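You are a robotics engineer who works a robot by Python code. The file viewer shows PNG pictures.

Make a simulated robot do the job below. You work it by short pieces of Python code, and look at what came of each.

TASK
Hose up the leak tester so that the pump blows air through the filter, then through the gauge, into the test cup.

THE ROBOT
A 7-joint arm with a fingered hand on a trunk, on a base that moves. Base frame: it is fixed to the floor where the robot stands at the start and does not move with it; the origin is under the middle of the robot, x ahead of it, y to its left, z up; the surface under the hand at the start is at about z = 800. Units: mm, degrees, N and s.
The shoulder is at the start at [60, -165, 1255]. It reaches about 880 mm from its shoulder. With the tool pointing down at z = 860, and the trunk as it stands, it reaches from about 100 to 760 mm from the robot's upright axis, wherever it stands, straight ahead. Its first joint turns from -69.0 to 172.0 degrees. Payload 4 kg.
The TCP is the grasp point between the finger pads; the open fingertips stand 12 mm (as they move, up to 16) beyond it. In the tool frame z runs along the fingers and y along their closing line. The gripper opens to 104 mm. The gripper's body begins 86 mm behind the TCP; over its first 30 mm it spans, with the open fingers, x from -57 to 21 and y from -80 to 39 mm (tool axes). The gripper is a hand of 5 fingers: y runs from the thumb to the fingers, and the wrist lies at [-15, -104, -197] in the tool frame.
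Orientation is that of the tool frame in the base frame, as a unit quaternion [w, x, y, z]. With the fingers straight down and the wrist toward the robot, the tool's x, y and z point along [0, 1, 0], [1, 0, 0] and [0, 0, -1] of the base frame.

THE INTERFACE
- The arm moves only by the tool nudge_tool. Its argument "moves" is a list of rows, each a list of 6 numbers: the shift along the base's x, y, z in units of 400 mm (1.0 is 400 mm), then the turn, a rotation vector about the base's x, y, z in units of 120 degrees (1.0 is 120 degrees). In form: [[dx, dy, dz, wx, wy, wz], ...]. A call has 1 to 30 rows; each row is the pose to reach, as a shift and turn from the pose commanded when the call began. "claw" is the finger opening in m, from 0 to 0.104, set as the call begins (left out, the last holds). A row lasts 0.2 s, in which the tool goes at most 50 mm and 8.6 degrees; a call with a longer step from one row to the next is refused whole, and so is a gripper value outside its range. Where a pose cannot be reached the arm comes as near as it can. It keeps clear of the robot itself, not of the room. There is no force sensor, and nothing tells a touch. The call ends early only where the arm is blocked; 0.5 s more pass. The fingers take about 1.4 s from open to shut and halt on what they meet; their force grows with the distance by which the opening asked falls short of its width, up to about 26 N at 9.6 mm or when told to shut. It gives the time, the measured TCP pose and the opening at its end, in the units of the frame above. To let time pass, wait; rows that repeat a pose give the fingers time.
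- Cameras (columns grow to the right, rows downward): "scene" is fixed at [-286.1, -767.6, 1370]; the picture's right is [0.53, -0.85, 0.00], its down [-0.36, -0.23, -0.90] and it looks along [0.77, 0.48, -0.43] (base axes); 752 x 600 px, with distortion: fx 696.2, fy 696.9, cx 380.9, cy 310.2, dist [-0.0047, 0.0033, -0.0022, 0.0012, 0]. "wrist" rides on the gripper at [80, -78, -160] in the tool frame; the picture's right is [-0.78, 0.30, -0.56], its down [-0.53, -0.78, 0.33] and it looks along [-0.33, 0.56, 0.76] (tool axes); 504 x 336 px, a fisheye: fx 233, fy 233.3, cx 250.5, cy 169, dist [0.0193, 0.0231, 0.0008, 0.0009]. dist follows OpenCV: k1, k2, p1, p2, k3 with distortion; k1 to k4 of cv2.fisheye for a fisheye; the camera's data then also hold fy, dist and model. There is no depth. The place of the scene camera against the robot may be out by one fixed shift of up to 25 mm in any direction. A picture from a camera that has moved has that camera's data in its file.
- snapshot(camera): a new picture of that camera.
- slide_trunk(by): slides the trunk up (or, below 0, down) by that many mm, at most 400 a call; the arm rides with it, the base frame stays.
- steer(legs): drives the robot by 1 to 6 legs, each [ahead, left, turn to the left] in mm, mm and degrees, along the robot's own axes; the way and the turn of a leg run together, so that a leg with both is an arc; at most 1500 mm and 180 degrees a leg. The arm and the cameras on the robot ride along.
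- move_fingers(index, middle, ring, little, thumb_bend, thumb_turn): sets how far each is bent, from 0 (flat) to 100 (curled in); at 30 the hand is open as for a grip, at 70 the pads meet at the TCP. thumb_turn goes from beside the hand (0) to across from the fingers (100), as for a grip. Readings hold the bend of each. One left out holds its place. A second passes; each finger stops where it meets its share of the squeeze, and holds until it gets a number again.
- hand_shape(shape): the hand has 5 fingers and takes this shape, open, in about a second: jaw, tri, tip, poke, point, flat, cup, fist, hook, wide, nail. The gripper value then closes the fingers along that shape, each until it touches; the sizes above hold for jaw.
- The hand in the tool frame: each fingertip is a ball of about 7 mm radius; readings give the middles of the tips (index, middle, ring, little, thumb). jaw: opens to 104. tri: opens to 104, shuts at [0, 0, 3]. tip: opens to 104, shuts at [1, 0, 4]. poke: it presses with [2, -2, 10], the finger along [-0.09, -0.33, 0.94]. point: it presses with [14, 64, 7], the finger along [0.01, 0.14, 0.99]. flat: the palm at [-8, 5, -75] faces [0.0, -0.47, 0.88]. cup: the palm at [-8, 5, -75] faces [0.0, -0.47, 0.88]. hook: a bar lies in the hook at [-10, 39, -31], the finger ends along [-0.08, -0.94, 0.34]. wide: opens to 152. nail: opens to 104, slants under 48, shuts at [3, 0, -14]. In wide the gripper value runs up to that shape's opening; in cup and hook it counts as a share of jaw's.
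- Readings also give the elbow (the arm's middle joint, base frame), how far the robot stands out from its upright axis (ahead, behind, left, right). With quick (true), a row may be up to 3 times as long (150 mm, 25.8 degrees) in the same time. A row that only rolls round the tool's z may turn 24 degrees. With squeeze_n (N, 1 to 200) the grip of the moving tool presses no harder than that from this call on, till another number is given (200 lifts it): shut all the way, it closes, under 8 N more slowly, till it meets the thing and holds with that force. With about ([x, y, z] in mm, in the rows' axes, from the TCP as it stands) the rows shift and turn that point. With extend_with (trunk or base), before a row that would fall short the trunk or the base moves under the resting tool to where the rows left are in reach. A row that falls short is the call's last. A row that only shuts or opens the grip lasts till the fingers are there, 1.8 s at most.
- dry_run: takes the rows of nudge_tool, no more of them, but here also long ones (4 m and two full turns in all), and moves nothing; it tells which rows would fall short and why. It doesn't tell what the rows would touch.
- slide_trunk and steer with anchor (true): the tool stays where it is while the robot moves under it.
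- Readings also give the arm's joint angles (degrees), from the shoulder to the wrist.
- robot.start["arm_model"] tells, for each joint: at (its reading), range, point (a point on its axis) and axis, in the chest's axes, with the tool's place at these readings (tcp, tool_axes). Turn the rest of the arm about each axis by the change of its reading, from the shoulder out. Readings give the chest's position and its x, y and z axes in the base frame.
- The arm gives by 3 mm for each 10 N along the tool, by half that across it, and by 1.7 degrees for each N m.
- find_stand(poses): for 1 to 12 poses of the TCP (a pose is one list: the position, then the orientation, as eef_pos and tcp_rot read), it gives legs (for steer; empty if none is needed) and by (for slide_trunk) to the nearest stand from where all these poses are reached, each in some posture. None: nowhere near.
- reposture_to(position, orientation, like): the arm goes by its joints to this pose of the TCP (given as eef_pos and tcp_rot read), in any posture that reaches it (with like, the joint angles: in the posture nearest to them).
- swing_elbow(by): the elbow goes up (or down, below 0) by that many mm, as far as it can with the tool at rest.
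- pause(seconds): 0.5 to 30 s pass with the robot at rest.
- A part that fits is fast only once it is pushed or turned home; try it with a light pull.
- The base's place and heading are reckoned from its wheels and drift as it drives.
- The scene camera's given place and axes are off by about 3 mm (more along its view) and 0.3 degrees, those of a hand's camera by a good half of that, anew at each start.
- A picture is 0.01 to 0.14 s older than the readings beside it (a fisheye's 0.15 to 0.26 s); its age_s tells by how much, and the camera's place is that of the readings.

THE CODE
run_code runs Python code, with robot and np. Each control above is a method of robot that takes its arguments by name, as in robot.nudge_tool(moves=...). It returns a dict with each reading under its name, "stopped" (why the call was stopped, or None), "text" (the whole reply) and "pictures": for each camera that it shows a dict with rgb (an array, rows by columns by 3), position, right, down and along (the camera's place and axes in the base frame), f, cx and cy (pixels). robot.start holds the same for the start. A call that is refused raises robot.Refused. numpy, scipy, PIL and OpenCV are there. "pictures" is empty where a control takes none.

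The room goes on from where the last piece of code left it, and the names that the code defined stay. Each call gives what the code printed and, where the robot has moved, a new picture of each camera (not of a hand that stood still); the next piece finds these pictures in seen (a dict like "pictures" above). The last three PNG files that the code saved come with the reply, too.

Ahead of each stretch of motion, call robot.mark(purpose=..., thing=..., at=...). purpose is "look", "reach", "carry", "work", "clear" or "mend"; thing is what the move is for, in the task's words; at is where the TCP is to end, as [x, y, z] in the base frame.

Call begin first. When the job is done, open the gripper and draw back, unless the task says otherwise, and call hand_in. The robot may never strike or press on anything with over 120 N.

Request:
begin()

```text
The code runs in /workdir/runs/start0.
t: 0.0
eef_pos: [364.4, -509.7, 1207.8]
tcp_rot: [-0.001, 0.707, 0.707, 0.001]
finger_gap: 103.5
shape: jaw
bend: [30.0, 30.0, 30.0, 30.0, 30.0, 97.0]
fingertips: [[6.3, 57.9, 3.2], [-10.7, 58.7, 3.6], [-27.4, 58.6, -0.2], [-42.9, 56.6, -18.9], [0.2, -58.6, 2.0]]
joint angles: [57.0, 117.2, -45.0, 105.0, 111.1, -63.3, -5.3]
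elbow: [-52.2, -470.9, 1345.4]
trunk travel left (down, up): [-750.0, 160.0]
robot x, y, heading: [3.2, -0.7, 0.1]
stands out: [440.0, 240.0, 240.0, 572.0]
chest position: [0.9, -4.0, 1255.2]
chest axes: [[1.0, 0.0, -0.0004], [0.0, 1.0, 0.0043], [0.0004, -0.0043, 1.0]]
at 0 s; pictures: scene, wrist
```

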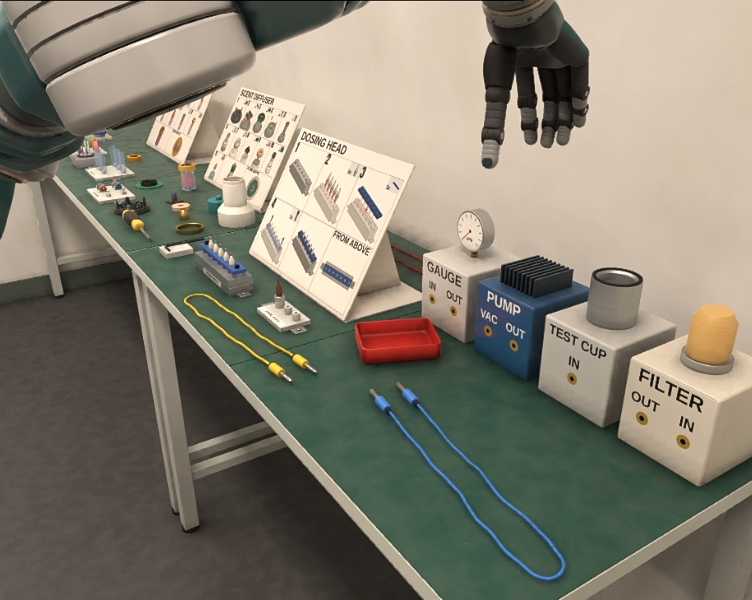

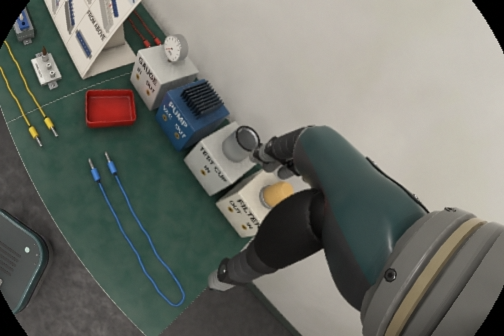

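```python
import cv2, json
from PIL import Image
print(robot.start.keys())
for k,v in robot.start.items():
    if k not in ('pictures','text'): print(k, v)
for c,p in robot.start['pictures'].items():
    print(c, {k:(v if k!='rgb' else v.shape) for k,v in p.items()})
S0=robot.start['pictures']['scene']; W0=robot.start['pictures']['wrist']
def crop(p,box,s,name):
    im=Image.fromarray(p['rgb']).crop(box); im=im.resize((im.width*s,im.height*s),Image.BICUBIC); im.save(name)
crop(S0,(380,180,752,500),3,'a.png')
crop(S0,(160,200,460,440),4,'b.png')
crop(W0,(0,0,300,336),3,'c.png')
```

```text
dict_keys(['stopped', 'text', 't', 'eef_pos', 'tcp_rot', 'finger_gap', 'shape', 'bend', 'fingertips', 'joint angles', 'elbow', 'trunk travel left (down, up)', 'robot x, y, heading', 'stands out', 'chest position', 'chest axes', 'pictures', 'arm_model'])
stopped None
t 0.0
eef_pos [364.4, -509.7, 1207.8]
tcp_rot [-0.001, 0.707, 0.707, 0.001]
finger_gap 103.5
shape jaw
bend [30.0, 30.0, 30.0, 30.0, 30.0, 97.0]
fingertips [[6.3, 57.9, 3.2], [-10.7, 58.7, 3.6], [-27.4, 58.6, -0.2], [-42.9, 56.6, -18.9], [0.2, -58.6, 2.0]]
joint angles [57.0, 117.2, -45.0, 105.0, 111.1, -63.3, -5.3]
elbow [-52.2, -470.9, 1345.4]
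trunk travel left (down, up) [-750.0, 160.0]
robot x, y, heading [3.2, -0.7, 0.1]
stands out [440.0, 240.0, 240.0, 572.0]
chest position [0.9, -4.0, 1255.2]
chest axes [[1.0, 0.0, -0.0004], [0.0, 1.0, 0.0043], [0.0004, -0.0043, 1.0]]
arm_model {'at': [56.96, 117.22, -44.99, 105.03, 111.12, -63.3, -5.29], 'range': [[-66.0, 170.0], [-23.0, 147.0], [-147.0, 147.0], [2.0, 144.0], [-164.0, 164.0], [-115.0, 115.0], [-172.0, 172.0]], 'point': [[59.5, -89.6, 0.3], [59.5, -159.6, 0.6], [20.4, -250.2, 26.4], [-52.6, -468.1, 91.7], [45.1, -495.2, 116.1], [258.5, -512.8, 154.7], [291.7, -513.1, 110.8]], 'axis': [[0.0, -1.0, 0.0043], [-0.5449, -0.0036, -0.8385], [-0.3835, -0.8882, 0.253], [-0.1421, 0.3274, 0.9341], [0.9808, -0.0809, 0.1775], [-0.0735, -0.9961, -0.0478], [0.6021, -0.0062, -0.7984]], 'slides': [False, False, False, False, False, False, False], 'tcp': [363.1, -499.3, -42.6], 'tool_axes': [[-0.0001, 1.0, -0.0078], [1.0, 0.0001, 0.0004], [0.0004, -0.0078, -1.0]]}
scene {'position': array([-286.1, -767.6, 1370. ]), 'right': array([ 0.5318, -0.8469,  0.    ]), 'down': array([-0.3612, -0.2268, -0.9045]), 'along': array([ 0.766 ,  0.481 , -0.4265]), 'f': 696.2, 'cx': 380.9, 'cy': 310.2, 'fy': 696.9, 'dist': array([-0.0047,  0.0033, -0.0022,  0.0012,  0.    ]), 'model': 'radial', 'age_s': 0.032, 'rgb': (600, 752, 3)}
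wrist {'position': array([ 285.7, -429.4, 1369.3]), 'right': array([ 0.2968, -0.7761,  0.5564]), 'down': array([-0.7765, -0.5353, -0.3324]), 'along': array([ 0.5558, -0.3334, -0.7615]), 'f': 233.0, 'cx': 250.5, 'cy': 169.0, 'fy': 233.3, 'dist': array([0.0193, 0.0231, 0.0008, 0.0009]), 'model': 'fisheye', 'age_s': 0.216, 'rgb': (336, 504, 3)}
at 0 s; pictures: a.png, b.png, c.png
```

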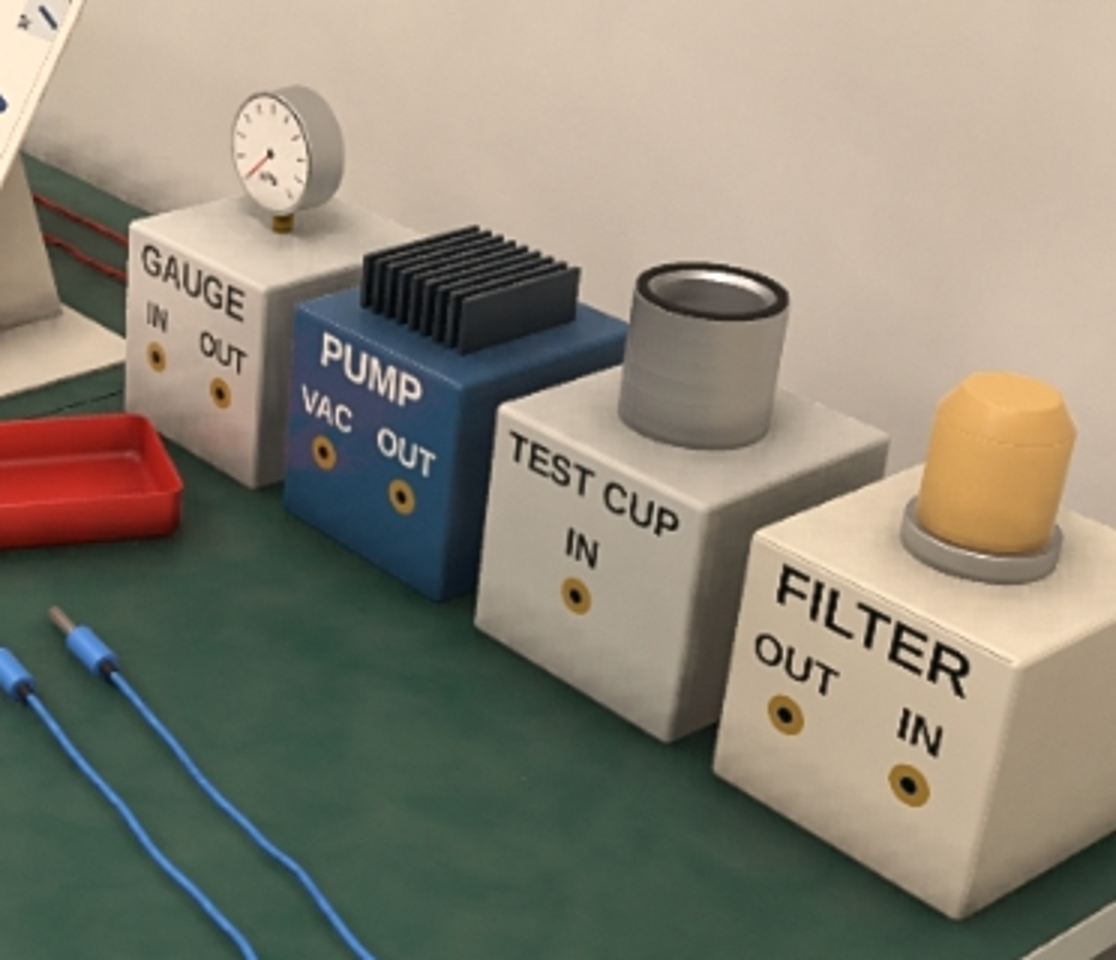

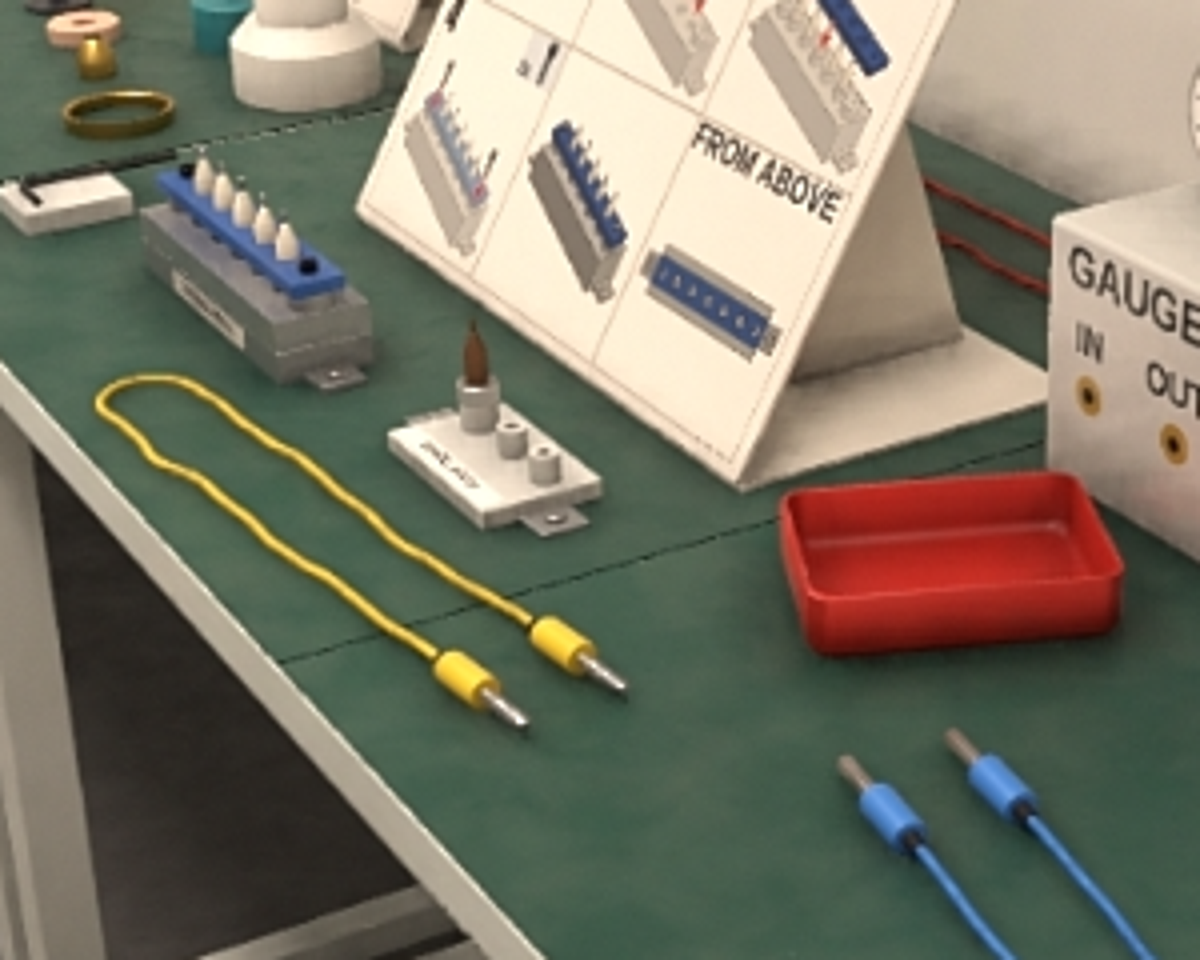

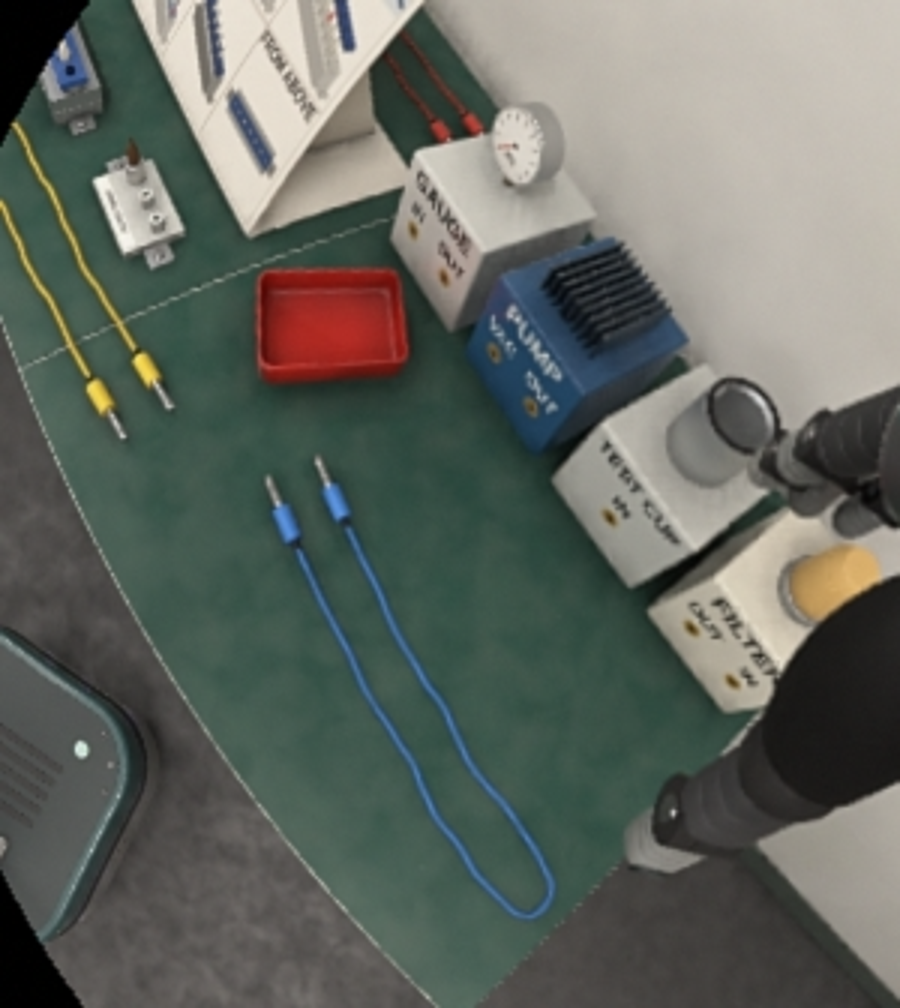

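```python
from scipy.spatial.transform import Rotation as Rot
np.set_printoptions(precision=1,suppress=True,linewidth=160)
def Kmat(p): return np.array([[p['f'],0,p['cx']],[0,p.get('fy',p['f']),p['cy']],[0,0,1.]])
def Rcam(p): return np.array([p['right'],p['down'],p['along']],float)
def ray(p,uv):
    pts=np.array([[uv]],float)
    if p['model']=='fisheye':
        xd=(uv[0]-p['cx'])/p['f']; yd=(uv[1]-p['cy'])/p['fy']; td=np.hypot(xd,yd); k=p['dist']; t=td
        for _ in range(20):
            f=t*(1+k[0]*t**2+k[1]*t**4+k[2]*t**6+k[3]*t**8)-td
            df=1+3*k[0]*t**2+5*k[1]*t**4+7*k[2]*t**6+9*k[3]*t**8
            t-=f/df
        d=np.array([np.sin(t)*xd/max(td,1e-9),np.sin(t)*yd/max(td,1e-9),np.cos(t)])
    else:
        n=cv2.undistortPoints(pts,Kmat(p),np.array(p['dist']))[0,0]; d=np.array([n[0],n[1],1.])
    d=Rcam(p).T@d
    return np.array(p['position'],float),d/np.linalg.norm(d)
def proj(p,X):
    X=np.atleast_2d(np.array(X,float)); c=(X-np.array(p['position']))@Rcam(p).T
    if p['model']=='fisheye':
        r=np.hypot(c[:,0],c[:,1]); t=np.arctan2(r,c[:,2]); k=p['dist']
        td=t*(1+k[0]*t**2+k[1]*t**4+k[2]*t**6+k[3]*t**8)
        o=np.c_[p['f']*td*c[:,0]/np.maximum(r,1e-9)+p['cx'],p['fy']*td*c[:,1]/np.maximum(r,1e-9)+p['cy']]
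    else:
        o=cv2.projectPoints(c,np.zeros(3),np.zeros(3),Kmat(p),np.array(p['dist']))[0][:,0]
    return o if len(o)>1 else o[0]
def onz(p,uv,z):
    o,d=ray(p,uv); return o+d*(z-o[2])/d[2]
def tri(*obs):
    A=np.zeros((3,3));b=np.zeros(3);R=[]
    for p,uv in obs:
        o,d=ray(p,uv);M=np.eye(3)-np.outer(d,d);A+=M;b+=M@o;R.append((o,M))
    X=np.linalg.solve(A,b)
    return X,np.array([np.linalg.norm(M@(X-o)) for o,M in R])
def c2(box,s,uv): return (box[0]+(uv[0]+.5)/s-.5, box[1]+(uv[1]+.5)/s-.5)
A=lambda *uv:c2((380,180),3,uv); B=lambda *uv:c2((160,200),4,uv); C=lambda *uv:c2((0,0),3,uv)
pts={'gIN':(A(156,357),C(413,229)),'gOUT':(A(220,393),C(445,277)),'pVAC':(A(323,452),C(494,353)),'pOUT':(A(401,497),C(531,407)),
'tIN':(A(576,596),C(610,518)),'fOUT':(A(786,715),C(691,628)),'fIN':(A(909,785),C(733,682)),
'y1':(B(466,678),C(100,397)),'y2':(B(562,644),C(146,368)),'y1t':(B(526,725),C(124,437)),'y2t':(B(624,689),C(170,407)),
'b1':(B(891,815),C(286,523)),'b2':(B(1000,785),C(335,502)),'b1t':(B(845,760),C(269,478)),'b2t':(B(953,733),C(319,457)),
'signcorner':(B(742,490),C(250,236)),'gTL':(A(130,222),C(415,152)),'gBR':(A(252,488),C(450,331)),'gTR':(A(268,290),C(487,250)),
'tBR':(A(668,742),C(632,588)),'tBL':(A(476,628),C(553,478)),'fBL':(A(714,772),C(648,610)),'fBR':(A(958,918),C(725,712)),'pBR':(A(440,602),C(533,452))}
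for k,(a,b) in pts.items():
    X,e=tri((S0,a),(W0,b)); print(k,X,e)
print('red',onz(W0,C(441,131),807),onz(W0,C(473,124),807))
```

```text
gIN [ 692.6 -250.3  871.3] [5.9 5.9]
gOUT [ 669.9 -303.4  870.2] [5.8 5.8]
pVAC [ 635.4 -380.8  868.2] [6.6 6.6]
pOUT [ 613.5 -433.7  865.7] [6.9 6.9]
tIN [ 568.4 -539.8  862.8] [7.3 7.3]
fOUT [ 522.4 -646.6  859.8] [8.1 8.1]
fIN [ 497.9 -701.7  859.4] [7.7 7.7]
y1 [ 419.  -130.8  828.6] [2.1 2.1]
y2 [ 460.5 -144.3  828.1] [2.8 2.8]
y1t [ 406.5 -169.3  826.4] [2.9 2.9]
y2t [ 447.7 -183.4  826.1] [3.7 3.7]
b1 [ 426.4 -317.8  825.9] [4.1 4.1]
b2 [ 462.5 -341.   826.7] [4.9 4.9]
b1t [ 447.5 -285.5  827.2] [3.4 3.4]
b2t [ 485.6 -308.3  826.3] [4.1 4.1]
signcorner [ 616.5 -121.6  825. ] [3.7 3.7]
gTL [ 696.6 -228.7  949. ] [5.8 5.8]
gBR [ 659.1 -330.3  822.4] [6.5 6.5]
gTR [ 662.1 -331.8  940.9] [6.4 6.4]
tBR [ 546.1 -596.4  814.5] [6.9 6.9]
tBL [ 597.5 -485.4  813. ] [6.6 6.6]
fBL [ 537.  -619.8  812. ] [7.3 7.3]
fBR [ 487.4 -730.3  810.9] [8.5 8.5]
pBR [ 609.5 -459.3  813.4] [8.7 8.7]
red [ 881.4 -153.2  807. ] [ 921.8 -171.1  807. ]
at 0 s; pictures: none, as the robot has not moved
```

```python
def Rq(q): return Rot.from_quat([q[1],q[2],q[3],q[0]]).as_matrix()
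def qR(R):
    q=Rot.from_matrix(R).as_quat(); return [q[3],q[0],q[1],q[2]]
st=robot.start
R0=Rq(st['tcp_rot']); P0=np.array(st['eef_pos'])
tips=P0+np.array(st['fingertips'])@R0.T
print(tips); print(proj(S0,tips)); print(proj(W0,tips))
def show(p,box,s,name,pts=(),lines=(),grid=0):
    im=cv2.resize(p['rgb'][box[1]:box[3],box[0]:box[2]],None,fx=s,fy=s,interpolation=cv2.INTER_CUBIC).copy()
    f=lambda uv:(int(round((uv[0]-box[0]+.5)*s-.5)),int(round((uv[1]-box[1]+.5)*s-.5)))
    for uv in pts: cv2.drawMarker(im,f(uv),(255,0,255),cv2.MARKER_CROSS,9,1)
    for L in lines:
        for a,b in zip(L[:-1],L[1:]): cv2.line(im,f(a),f(b),(0,255,255),1,cv2.LINE_AA)
    Image.fromarray(im).save(name)
show(S0,(470,0,610,180),6,'a.png',proj(S0,tips))
show(W0,(180,100,360,320),5,'b.png',proj(W0,tips))
show(W0,(90,0,210,110),9,'c.png')
```

```text
[[ 422.3 -503.4 1204.6]
 [ 423.1 -520.4 1204.2]
 [ 423.  -537.1 1207.9]
 [ 421.  -552.7 1226.6]
 [ 305.8 -509.5 1205.8]]
[[525.  153.4]
 [540.5 155.6]
 [556.3 153.9]
 [572.5 137.7]
 [484.5 176.7]]
[[257.  156.9]
 [270.  165.9]
 [284.5 173.6]
 [307.8 177.5]
 [220.1 277.7]]
at 0 s; pictures: a.png, b.png, c.png
```

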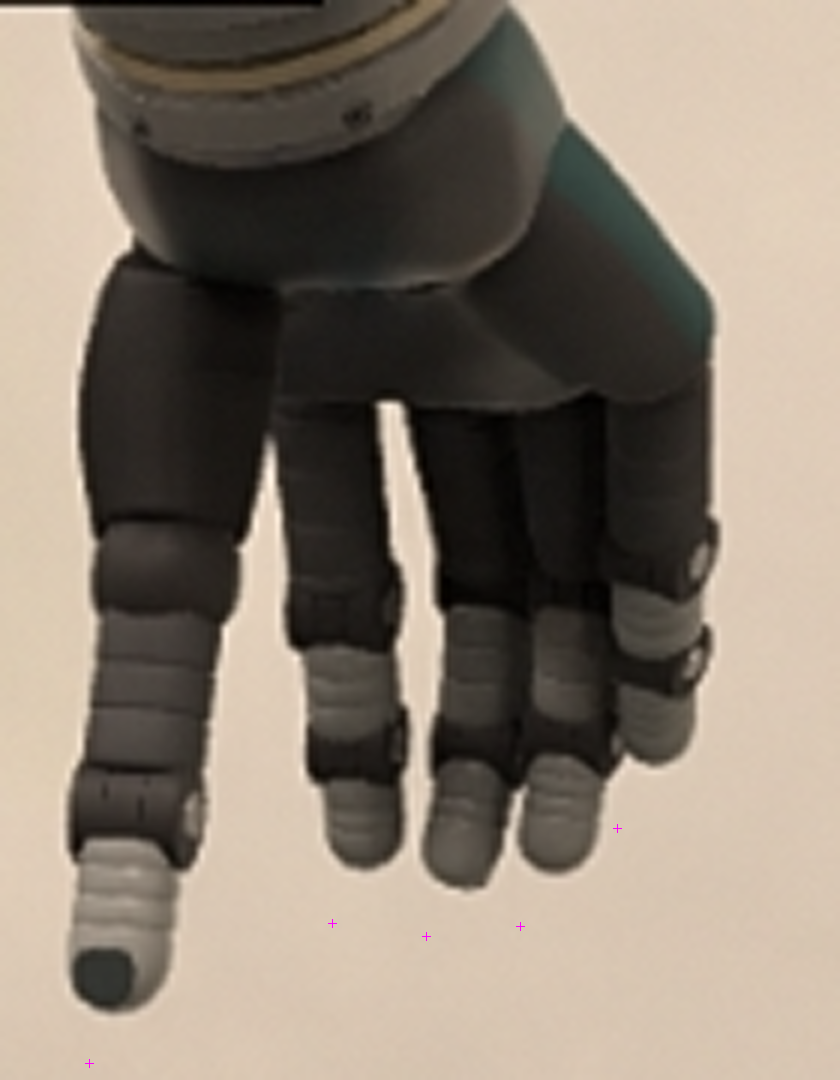

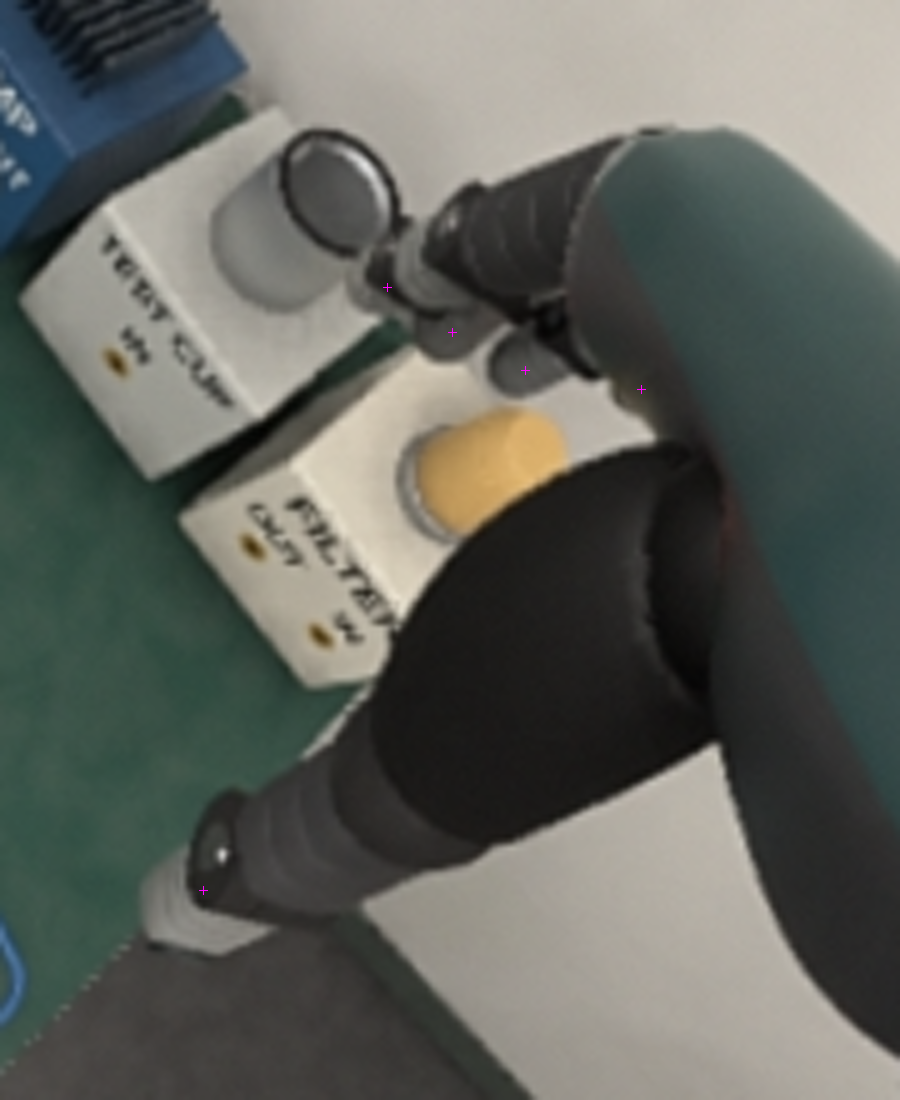

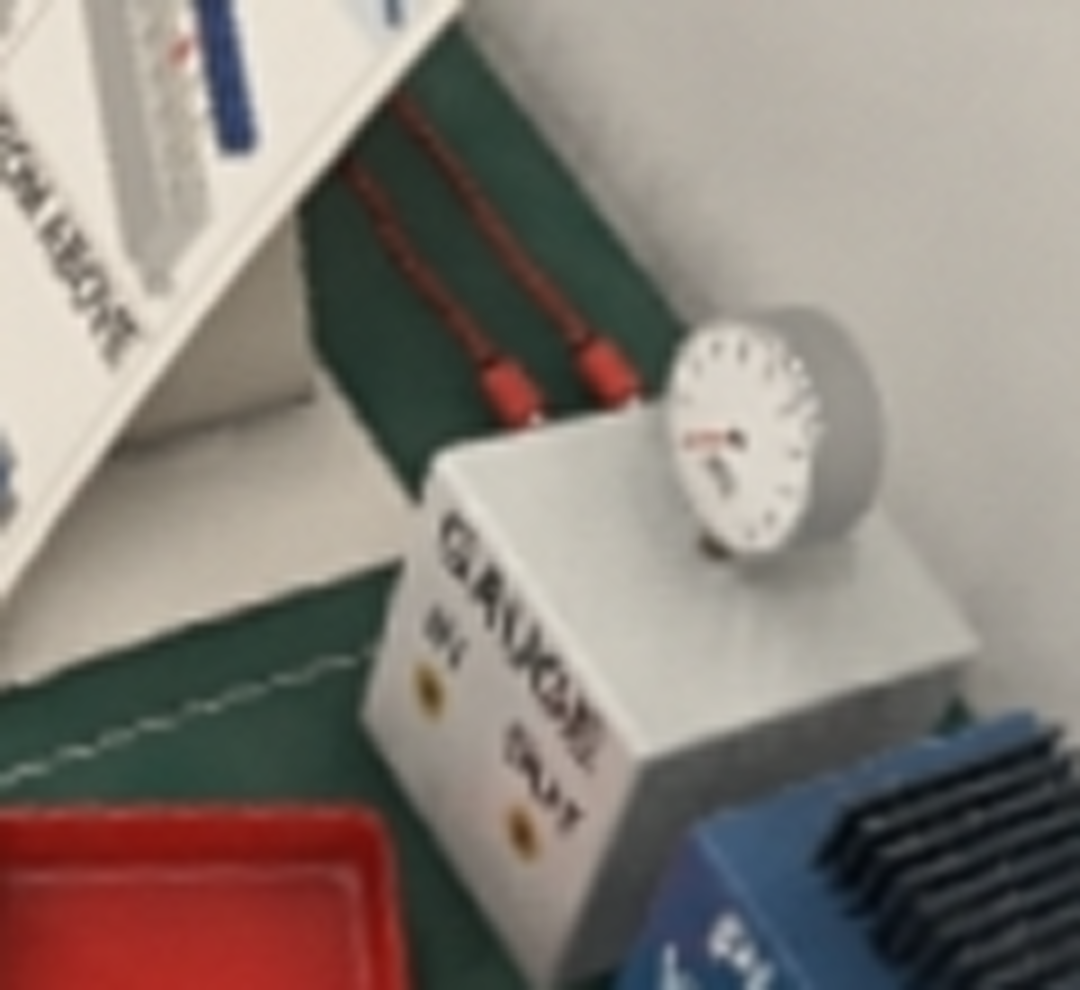

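```python
from scipy.optimize import least_squares
def adj(p,dp,dr,toolR=None):
    q=dict(p); dp=np.array(dp,float); dr=np.array(dr,float)
    if toolR is not None: dp=toolR@dp; dr=toolR@dr
    Rm=Rot.from_rotvec(np.radians(dr)).as_matrix()
    q['position']=np.array(p['position'])+dp
    for k in('right','down','along'): q[k]=Rm@np.array(p[k])
    return q
D=lambda *uv:c2((470,0),6,uv)
tipobs=[D(366,832),D(463,848),D(558,834),D(656,728),D(120,964)]
names=list(pts)
def res(x):
    s=adj(S0,x[:3],x[3:6]); w=adj(W0,x[6:9],x[9:12],R0); X=x[12:].reshape(-1,3); r=[]
    r+=list(x[:3]/15)+list(x[3:6]/.25)+list(x[6:9]/1.5)+list(x[9:12]/.15)
    r+=list(((proj(s,X)-np.array([pts[k][0] for k in names]))/.6).ravel())
    r+=list(((proj(w,X)-np.array([pts[k][1] for k in names]))/.6).ravel())
    r+=list(((proj(s,tips)-np.array(tipobs))/1.5).ravel())
    for grp in (['gIN','gOUT','pVAC','pOUT','tIN','fOUT','fIN'],['y1','y2','b1','b2'],['gBR','tBR','tBL','fBL','fBR','pBR']):
        z=np.array([X[names.index(k),2] for k in grp]); r+=list((z-z.mean())/.5)
    return np.array(r)
x0=np.r_[np.zeros(12),np.array([tri((S0,pts[k][0]),(W0,pts[k][1]))[0] for k in names]).ravel()]
sol=least_squares(res,x0); x=sol.x
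np.set_printoptions(precision=2)
print(x[:12],sol.cost)
Sc=adj(S0,x[:3],x[3:6]); Wc=adj(W0,x[6:9],x[9:12],R0); XX=dict(zip(names,x[12:].reshape(-1,3)))
Pp=np.array([XX[k] for k in ['gIN','gOUT','pVAC','pOUT','tIN','fOUT','fIN']])
tv=np.linalg.svd(Pp[:,:2]-Pp[:,:2].mean(0))[2][0]; tv*=np.sign(tv[1]); print(np.degrees(np.arctan2(tv[0],tv[1])))
T=np.array([[tv[1],-tv[0],0],[tv[0],tv[1],0],[0,0,1]])
np.set_printoptions(precision=1)
for k in names: print(k,XX[k],T@XX[k])
zt=np.mean([XX[k][2] for k in ['gBR','tBR','tBL','fBL','fBR','pBR']]); print(zt)
E=lambda *uv:c2((90,0),9,uv)
for nm,uv in dict(r1=E(511,390),r2=E(608,372),h1=E(345,165),h2=E(395,97)).items(): print(nm,T@onz(Wc,uv,zt+(8 if nm[0]=='r' else 2)))
for nm,uv in dict(wall=E(470,35),wall2=E(670,310),base=E(312,350),base2=E(312,400),edge1=C(22,370),edge2=C(435,1000),end=C(620,865),end2=C(480,1000)).items(): print(nm,T@onz(Wc,uv,zt))
for nm,uv in dict(edge1=(230,368),edge2=(425,598),edge3=(132,253),end=(535,598),end2=(750,478),loopb=(555,578),loopy=(192,294),wall=(392,237),sL=(249,252),sR=(345,322),sB=(424,300),seam=(180,244)).items(): print('S',nm,T@onz(Sc,uv,zt))
```

```text
[ -4.81  -0.22 -14.09   0.2    0.14   0.2   -0.69   0.4   -0.04  -0.05  -0.06   0.06] 8.592591642605925
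24.53850263439951
gIN [ 712.  -237.6  844.7] [746.3  79.6 844.7]
gOUT [ 686.9 -293.1  844.7] [746.6  18.6 844.7]
pVAC [ 649.  -374.3  844.7] [745.8 -70.9 844.7]
pOUT [ 623.6 -429.6  844.7] [ 745.7 -131.8  844.7]
tIN [ 574.3 -538.6  844.7] [ 746.1 -251.5  844.7]
fOUT [ 524.9 -647.5  844.6] [ 746.4 -371.   844.6]
fIN [ 499.5 -702.8  844.7] [ 746.3 -431.8  844.7]
y1 [ 425.5 -115.9  803.4] [435.2  71.2 803.4]
y2 [ 468.  -130.3  803.4] [479.9  75.8 803.4]
y1t [ 412.  -156.7  802. ] [439.9  28.6 802. ]
y2t [ 455.2 -170.8  800.9] [485.   33.7 800.9]
b1 [ 431.1 -310.8  803.4] [ 521.2 -103.6  803.4]
b2 [ 469.  -334.2  803.5] [ 565.4 -109.3  803.5]
b1t [ 453.4 -276.8  803.9] [527.3 -63.5 803.9]
b2t [ 492.9 -300.1  802.8] [573.  -68.3 802.8]
signcorner [ 634.1 -102.6  795.5] [619.5 170.  795.5]
gTL [ 721.2 -212.7  921.9] [744.4 106.1 921.9]
gBR [ 676.  -321.   795.3] [748.3 -11.3 795.3]
gTR [ 679.4 -322.8  917.5] [752.  -11.5 917.5]
tBR [ 551.7 -595.7  795.4] [ 749.3 -312.7  795.4]
tBL [ 602.4 -483.3  795.1] [ 748.7 -189.4  795.1]
fBL [ 540.2 -619.8  795.2] [ 748.8 -339.5  795.2]
fBR [ 489.9 -731.9  795.3] [ 749.6 -462.4  795.3]
pBR [ 616.  -457.6  795.1] [ 750.4 -160.4  795.1]
795.2393563666132
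r1 [870.3 231.4 803.2]
r2 [914.4 230.3 803.2]
h1 [870.4 382.  797.2]
h2 [912.4 421.8 797.2]
wall [969.9 462.5 795.2]
wall2 [967.7 265.4 795.2]
base [810.3 281.8 795.2]
base2 [798.4 256.3 795.2]
edge1 [384.  133.8 795.2]
edge2 [ 384.3 -464.   795.2]
end [ 573.4 -491.8  795.2]
end2 [ 409.4 -489.2  795.2]
S edge1 [380.4 129.  795.2]
S edge2 [ 367.4 -416.1  795.2]
S edge3 [393.4 750.4 795.2]
S end [ 459.8 -476.9  795.2]
S end2 [ 815.8 -488.2  795.2]
S loopb [ 495.6 -469.4  795.2]
S loopy [429.5 448.4 795.2]
S wall [951.3 510.  795.2]
S sL [620.4 607.  795.2]
S sR [619.8 171.1 795.2]
S sB [797.  169.4 795.2]
S seam [505.5 748.4 795.2]
at 0 s; pictures: none, as the robot has not moved
```

```python
def onplane(p,uv,ax,val):
    o,d=ray(p,uv); o=T@o; d=T@d; return o+d*(val-o[ax])/d[ax]
print('scene cam',T@Sc['position'])
print('sign top R',onplane(Sc,(414,165),1,170),'top L',onplane(Sc,(302,127),1,607))
for nm,a,b in [('dial',A(270,153),E(735,438)),('cuptop',A(712,290),C(742,415)),('trayFL',B(812,598),C(260,367)),('trayFR',B(1120,572),C(407,352)),('trayBL',B(782,497),C(258,272)),('trayBR',B(1075,475),C(400,270)),('nozzle',B(475,322),C(133,142)),('strut',B(962,335),E(312,400))]:
    X,e=tri((Sc,a),(Wc,b)); print(nm,T@X,e)
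print('gauge back', T@onz(Wc,E(980,645),917),'pump back',T@onz(Wc,C(687,343),917))
print('strut top',onplane(Sc,B(908,125),1,260))
for nm,uv in dict(leg=(190,530),leg2=(178,513),farleg=(58,297)).items(): print(nm,T@onz(Sc,uv,0))
for z in (200,250,300,350): print('base corner',z,onz(Wc,C(135,740),z),onz(Wc,C(45,930),z),onz(Wc,C(0,630),z))
show(S0,(0,150,376,600),2,'a.png')
show(S0,(376,400,752,600),3,'b.png')
show(S0,(330,340,450,430),9,'c.png')
```

```text
scene cam [  54.2 -819.3 1355.9]
sign top R [ 768.1  170.  1062.9] top L [ 772.5  607.  1061.1]
dial [798.3  47.9 970.3] [0.8 0.8]
cuptop [ 812.5 -250.   984.7] [1.4 1.4]
trayFL [563.1  17.8 825.3] [0.1 0.1]
trayFR [685.8 -24.9 820. ] [0.5 0.5]
trayBL [602.6 107.6 822.5] [0.8 0.8]
trayBR [723.4  56.4 821.1] [0.6 0.6]
nozzle [539.5 268.7 861.8] [1.6 1.6]
strut [794.3 248.8 802.9] [0.8 0.8]
gauge back [877.  -10.4 917. ] pump back [ 873.3 -163.5  917. ]
strut top [769.9 260.  915.7]
leg [411.4 697.2   0. ]
leg2 [405.9 781.7   0. ]
farleg [ 412.9 2567.2    0. ]
base corner 200 [ 171.4 -163.   200. ] [-140.3 -172.6  200. ] [187.7 107.5 200. ]
base corner 250 [ 176.4 -174.4  250. ] [-122.1 -183.6  250. ] [191.9  84.5 250. ]
base corner 300 [ 181.3 -185.8  300. ] [-103.8 -194.6  300. ] [196.1  61.5 300. ]
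base corner 350 [ 186.2 -197.3  350. ] [ -85.6 -205.6  350. ] [200.4  38.5 350. ]
at 0 s; pictures: a.png, b.png, c.png
```

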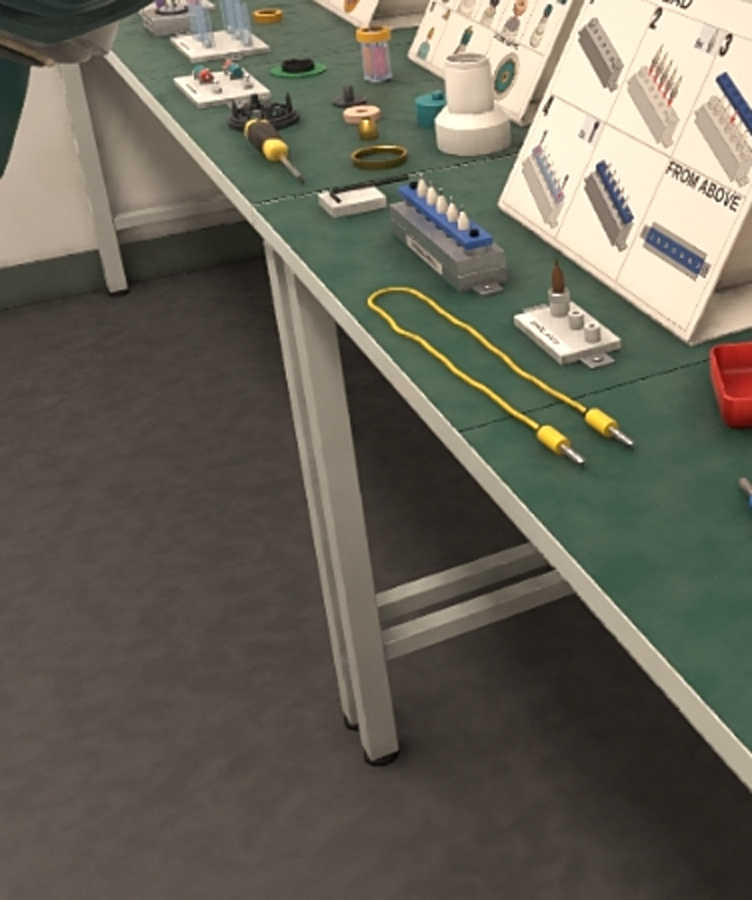

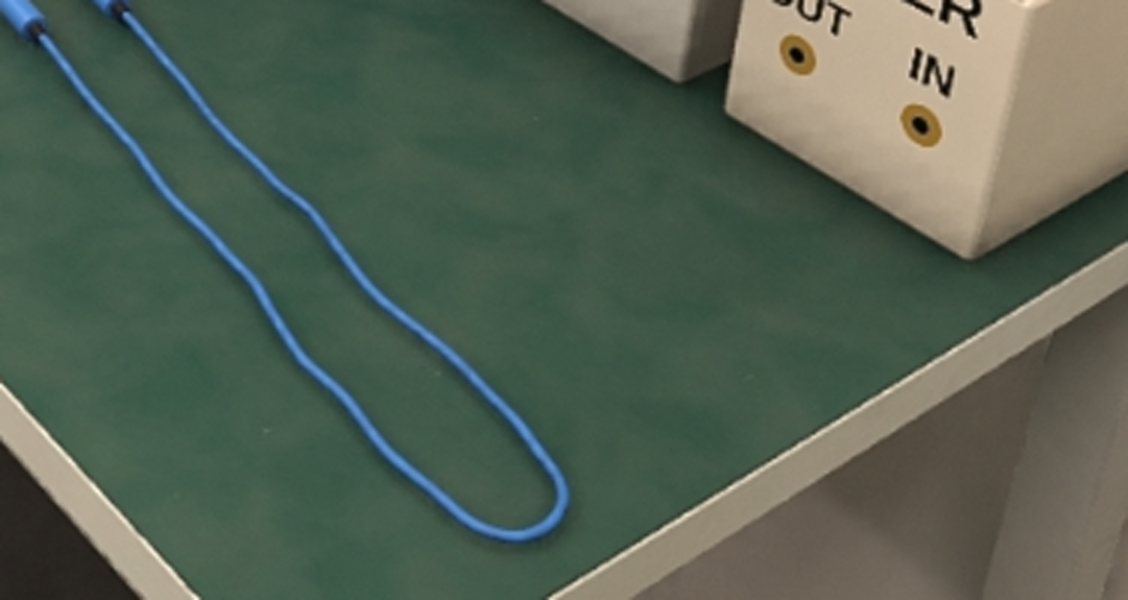

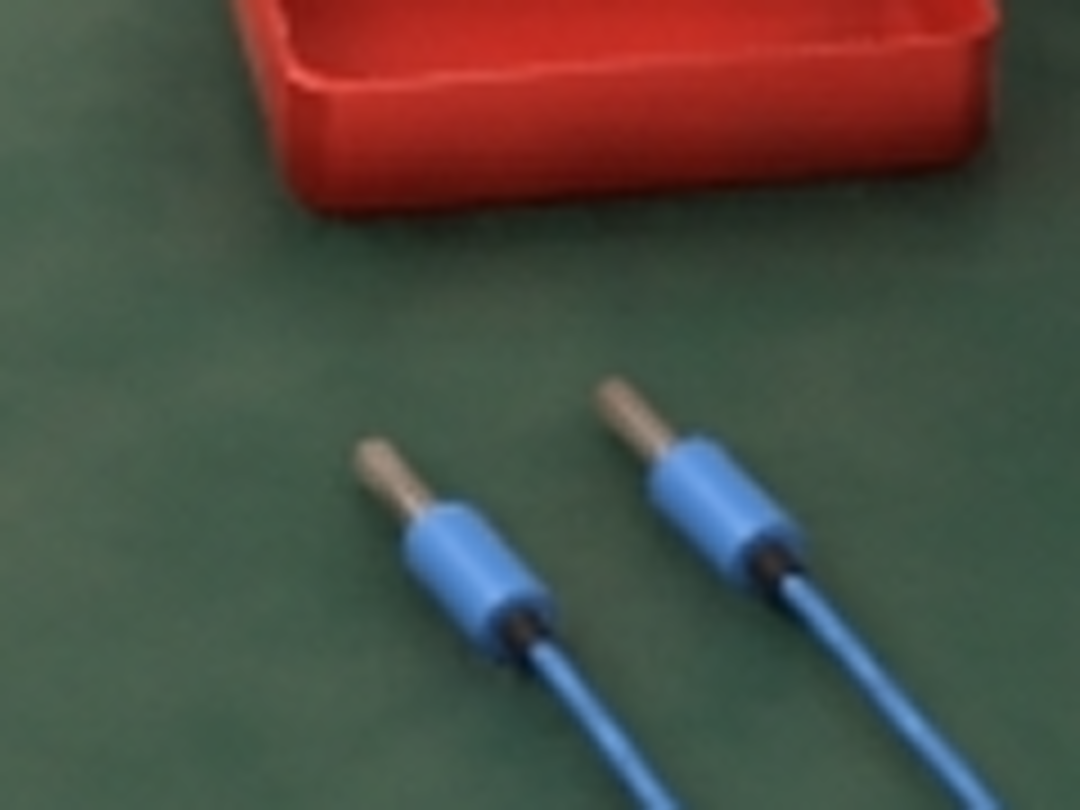

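```python
AM=st['arm_model']; q0=np.array(AM['at']); PT=np.array(AM['point']); AX=np.array(AM['axis']); AX/=np.linalg.norm(AX,axis=1)[:,None]
LIM=np.array(AM['range']); TCP0=np.array(AM['tcp']); TA0=np.array(AM['tool_axes']).T
def rot(a,t):
    K=np.array([[0,-a[2],a[1]],[a[2],0,-a[0]],[-a[1],a[0],0]]); return np.eye(3)+np.sin(t)*K+(1-np.cos(t))*K@K
def fkc(q):
    R=np.eye(3);p=np.zeros(3);J=[];Aa=[]
    for i in range(7):
        J.append(R@PT[i]+p);Aa.append(R@AX[i])
        Ri=rot(AX[i],np.radians(q[i]-q0[i])); p=p+R@(PT[i]-Ri@PT[i]); R=R@Ri
    return R@TCP0+p,R@TA0,np.array(J),np.array(Aa)
def Rz(d): return rot(np.array([0,0,1.]),np.radians(d))
def fk(q,stand):  # stand: x,y,heading,chest z
    Rb=Rz(stand[2]);pb=np.array([stand[0],stand[1],stand[3]]);p,R,J,Aa=fkc(q)
    return Rb@p+pb,Rb@R,J@Rb.T+pb,Aa@Rb.T
p,R,J,Aa=fkc(np.zeros(7)); print(p,R,J,Aa,sep='\n')
p,R,J,Aa=fkc(q0); print('joints in tool frame',(J-p)@R, Aa@R,sep='\n')
def ik(P,Rt,stand,qi,iters=60,qpref=None):
    q=np.array(qi,float)
    for it in range(iters):
        p,R,J,Aa=fk(q,stand)
        e=np.r_[(P-p)/300,Rot.from_matrix(Rt@R.T).as_rotvec()]
        if np.linalg.norm(e)<1e-4 and qpref is None: break
        Jm=np.r_[np.cross(Aa,p-J).T/300,Aa.T]
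        Ji=Jm.T@np.linalg.inv(Jm@Jm.T+1e-3*np.eye(6)); dq=Ji@e
        if qpref is not None and it<iters-8: dq+=(np.eye(7)-Ji@Jm)@np.radians(qpref-q)*.2
        dq*=min(1,.4/max(np.abs(dq).max(),1e-9))
        q=np.clip(q+np.degrees(dq),LIM[:,0],LIM[:,1])
    p,R,J,Aa=fk(q,stand)
    return q,np.linalg.norm(P-p),np.degrees(np.linalg.norm(Rot.from_matrix(Rt@R.T).as_rotvec()))
# everything in bench axes (u toward the wall, v to the left)
def graspR(pin_yaw,tilt,sign=1,roll=0):
    a=np.array([np.cos(np.radians(pin_yaw)),np.sin(np.radians(pin_yaw)),0]); dn=np.array([0,0,-1.]); t=np.radians(tilt)
    z=dn*np.cos(t)+a*np.sin(t); xx=sign*(a*np.cos(t)-dn*np.sin(t)); R=np.c_[xx,np.cross(z,xx),z]
    return rot(a,np.radians(roll))@R
ANG=np.degrees(np.arctan2(tv[0],tv[1]))
print(ANG)
```

```text
[  24.7 -148.3 -879.9]
[[-0.   0.8 -0.6]
 [ 1.  -0.  -0. ]
 [-0.  -0.6 -0.8]]
[[  59.5  -89.6    0.3]
 [  59.5 -159.6    0.6]
 [  59.5 -160.  -101.4]
 [  79.7 -161.  -339.4]
 [  59.7 -161.5 -441.8]
 [  59.8 -162.4 -659.4]
 [  59.9 -162.6 -714.4]]
[[ 0. -1.  0.]
 [-1.  0. -0.]
 [ 0. -0. -1.]
 [ 0. -1.  0.]
 [ 0. -0. -1.]
 [-0. -1.  0.]
 [ 0. -0. -1.]]
joints in tool frame
[[ 409.4 -303.5  -46.2]
 [ 339.4 -303.5  -46. ]
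 [ 248.6 -342.6  -71.1]
 [  30.2 -415.6 -134.7]
 [   2.9 -317.9 -158.9]
 [ -15.  -104.5 -197.2]
 [ -15.   -71.3 -153.3]]
[[-1.  -0.   0. ]
 [ 0.  -0.5  0.8]
 [-0.9 -0.4 -0.2]
 [ 0.3 -0.1 -0.9]
 [-0.1  1.  -0.2]
 [-1.  -0.1  0.1]
 [-0.   0.6  0.8]]
24.53850263439951
at 0 s; pictures: none, as the robot has not moved
```

```python
def slerp(Ra,Rb,s): return Rot.from_rotvec(Rot.from_matrix(Rb@Ra.T).as_rotvec()*s).as_matrix()@Ra
def follow(q,stand,P,Rt,n=12):
    p,R,_,_=fk(q,stand); worst=0
    for i in range(1,n+1):
        q,e,er=ik(p+(P-p)*i/n,slerp(R,Rt,i/n),stand,q,25); worst=max(worst,e+er)
    return q,worst
seq=[('b2',(565,-112,806),graspR(81,28)),('pOUT',(728,-132,845),graspR(0,28)),('b1',(521,-106,806),graspR(81,28)),('fIN',(728,-432,845),graspR(0,28)),
('y2',(480,78,806),graspR(-83,28)),('gIN',(728,80,845),graspR(0,28,1,15)),('y1',(435,73,806),graspR(-83,28)),('fOUT',(728,-371,845),graspR(0,28))]
print(graspR(0,28,1,15))
for stand in [(0,0,ANG,1255),(100,45,ANG,1255),(150,50,0,1255),(150,100,-15,1255),(150,0,40,1255)]:
    q=q0.copy(); print(stand)
    for nm,P,Rt in seq:
        q,w=follow(q,stand,np.array(P,float),Rt); print('  ',nm,q,round(w,1),fk(q,stand)[2][3])
```

```text
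[[ 0.9  0.   0.5]
 [-0.1 -1.   0.2]
 [ 0.5 -0.3 -0.9]]
(0, 0, np.float64(24.53850263439951), 1255)
   b2 [ 44.3  78.1 -91.7 104.1  -5.5 -27.1 138.1] 0.0 [ 313.7 -393.7 1192.3]
   pOUT [ 57.2  45.7 -78.5  69.5  30.2 -87.8 156.9] 0.0 [ 410.5 -240.9 1123.9]
   b1 [ 41.7  80.2 -93.6 111.5 -12.9 -33.  144.4] 0.0 [ 304.5 -401.2 1198. ]
   fIN [ 53.2  70.1 -84.8  58.7  40.9 -54.2 142.5] 0.0 [ 349.6 -360.2 1177.7]
   y2 [  49.1  -23.    56.8   51.4  -79.2 -115.   172. ] 87.6 [ 298.3   88.9 1054.2]
   gIN [ 48.2 -19.6  38.2  54.  -67.7 -71.6 116.1] 1.7 [ 307.8   76.9 1050.8]
   y1 [  37.5  -23.    43.3   67.6  -76.4 -115.   172. ] 151.8 [ 258.    73.3 1011.6]
   fOUT [ 29.6  17.   42.7  65.6 -36.9 -62.8  83.1] 0.0 [ 323.7 -152.7  984.2]
(100, 45, np.float64(24.53850263439951), 1255)
   b2 [  83.6   86.9 -147.   116.5  -33.6  -34.8  164.5] 0.0 [ 386.3 -372.4 1237. ]
   pOUT [ 59.4  61.1 -92.3  95.9  34.1 -90.9 172. ] 1.0 [ 482.2 -273.1 1163.5]
   b1 [  44.    88.8 -112.2  121.9  -37.3  -40.6  163.8] 0.0 [ 372.8 -379.3 1233.3]
   fIN [ 54.9  86.2 -98.8  79.5  36.  -50.7 157.4] 0.0 [ 390.8 -369.3 1230.2]
   y2 [  22.6  -23.    29.3   85.7  -74.4 -115.   172. ] 180.0 [294.9  93.3 969.3]
   gIN [ 23.3 -16.4  13.9  87.1 -48.7 -87.6 110.9] 0.0 [317.5  67.7 962.1]
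   y1 [  13.5  -23.    20.8   94.2  -73.9 -115.   172. ] 199.3 [252.1  76.4 952.4]
   fOUT [  3.   24.7  36.3  86.8 -14.6 -72.8  89.9] 0.0 [ 313.6 -202.2  953.4]
(150, 50, 0, 1255)
   b2 [ 36.2  69.6 -85.8 117.1  -4.2 -31.3 116.4] 0.0 [ 292.  -421.7 1146.9]
   pOUT [  42.9   31.7  -66.4   92.4    8.8 -102.6  149.2] 0.0 [ 419.  -273.7 1043. ]
   b1 [ 31.3  72.2 -86.8 122.8 -13.9 -34.8 123.1] 0.0 [ 274.4 -427.7 1152.5]
   fIN [ 46.3  62.7 -71.   81.5  24.  -64.9 139.6] 0.0 [ 339.  -403.5 1142.1]
   y2 [   7.2  -23.    -4.2   78.6  -69.9 -115.   172. ] 209.8 [268.8  23.3 947.6]
   gIN [ 19.2 -22.1 -17.5  80.5 -44.6 -91.3 118.7] 0.0 [330.5  22.9 966. ]
   y1 [  -2.2  -23.   -10.3   86.2  -70.8 -115.   172. ] 193.3 [217.1  25.2 942.9]
   fOUT [ 14.6  20.2   4.8  87.6 -16.5 -75.7  94.2] 0.0 [ 309.1 -230.2  953. ]
(150, 100, -15, 1255)
   b2 [ 31.5  57.9 -70.4 108.6  29.5 -27.8  71.1] 0.0 [ 199.  -366.9 1092.7]
   pOUT [ 33.3  12.2 -47.8  83.7 -13.  -94.3 124.1] 0.0 [ 339.9 -176.9  983. ]
   b1 [ 23.6  62.  -67.  115.1  21.  -28.   77. ] 0.0 [ 165.7 -371.8 1098.6]
   fIN [ 41.5  37.1 -43.7  65.2  10.2 -63.2 111.4] 0.0 [ 305.2 -308.4 1056.5]
   y2 [   2.9  -23.   -17.    75.2  -66.6 -115.   172. ] 175.9 [235.3  53.7 945.7]
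   gIN [ 20.9 -23.  -29.4  75.1 -38.1 -89.5 117.7] 0.1 [325.1  33.6 972.5]
   y1 [  -6.8  -23.   -21.6   84.   -69.  -115.   172. ] 149.6 [184.7  68.7 944.8]
   fOUT [ 28.2  15.2  -8.7  73.4 -15.7 -69.2  91.7] 0.0 [ 310.9 -198.7  975.6]
(150, 0, 40, 1255)
   b2 [ 115.   147.  -147.   127.1    5.5  -27.3   83.6] 107.2 [ 235.1 -391.5 1123.2]
   pOUT [ 166.1  147.  -147.   118.6  -18.7 -108.1  128. ] 222.8 [ 385.3 -266.3  981.3]
   b1 [ 107.6  147.  -147.   132.4  -14.3  -27.1  101.6] 148.0 [ 223.4 -401.1 1156. ]
   fIN [ 129.1  137.4 -136.8   95.7   13.6  -67.9  127.8] 0.9 [ 317.  -383.  1093.5]
   y2 [ 170.   147.  -138.6   28.9 -154.1 -115.    62.2] 872.2 [ 399.6 -256.8  980.1]
   gIN [  98.4   38.9 -145.2  101.  -111.4   69.4   33.9] 183.9 [ 637.5  -66.3 1280.2]
   y1 [  78.2   32.3 -127.1  100.   -63.5   68.9   95.6] 0.0 [ 626.5  -28.6 1184. ]
   fOUT [  94.2  109.3 -139.   102.5 -154.5   65.3  -11.3] 0.0 [ 431.6 -396.7 1234.6]
at 0 s; pictures: none, as the robot has not moved
```

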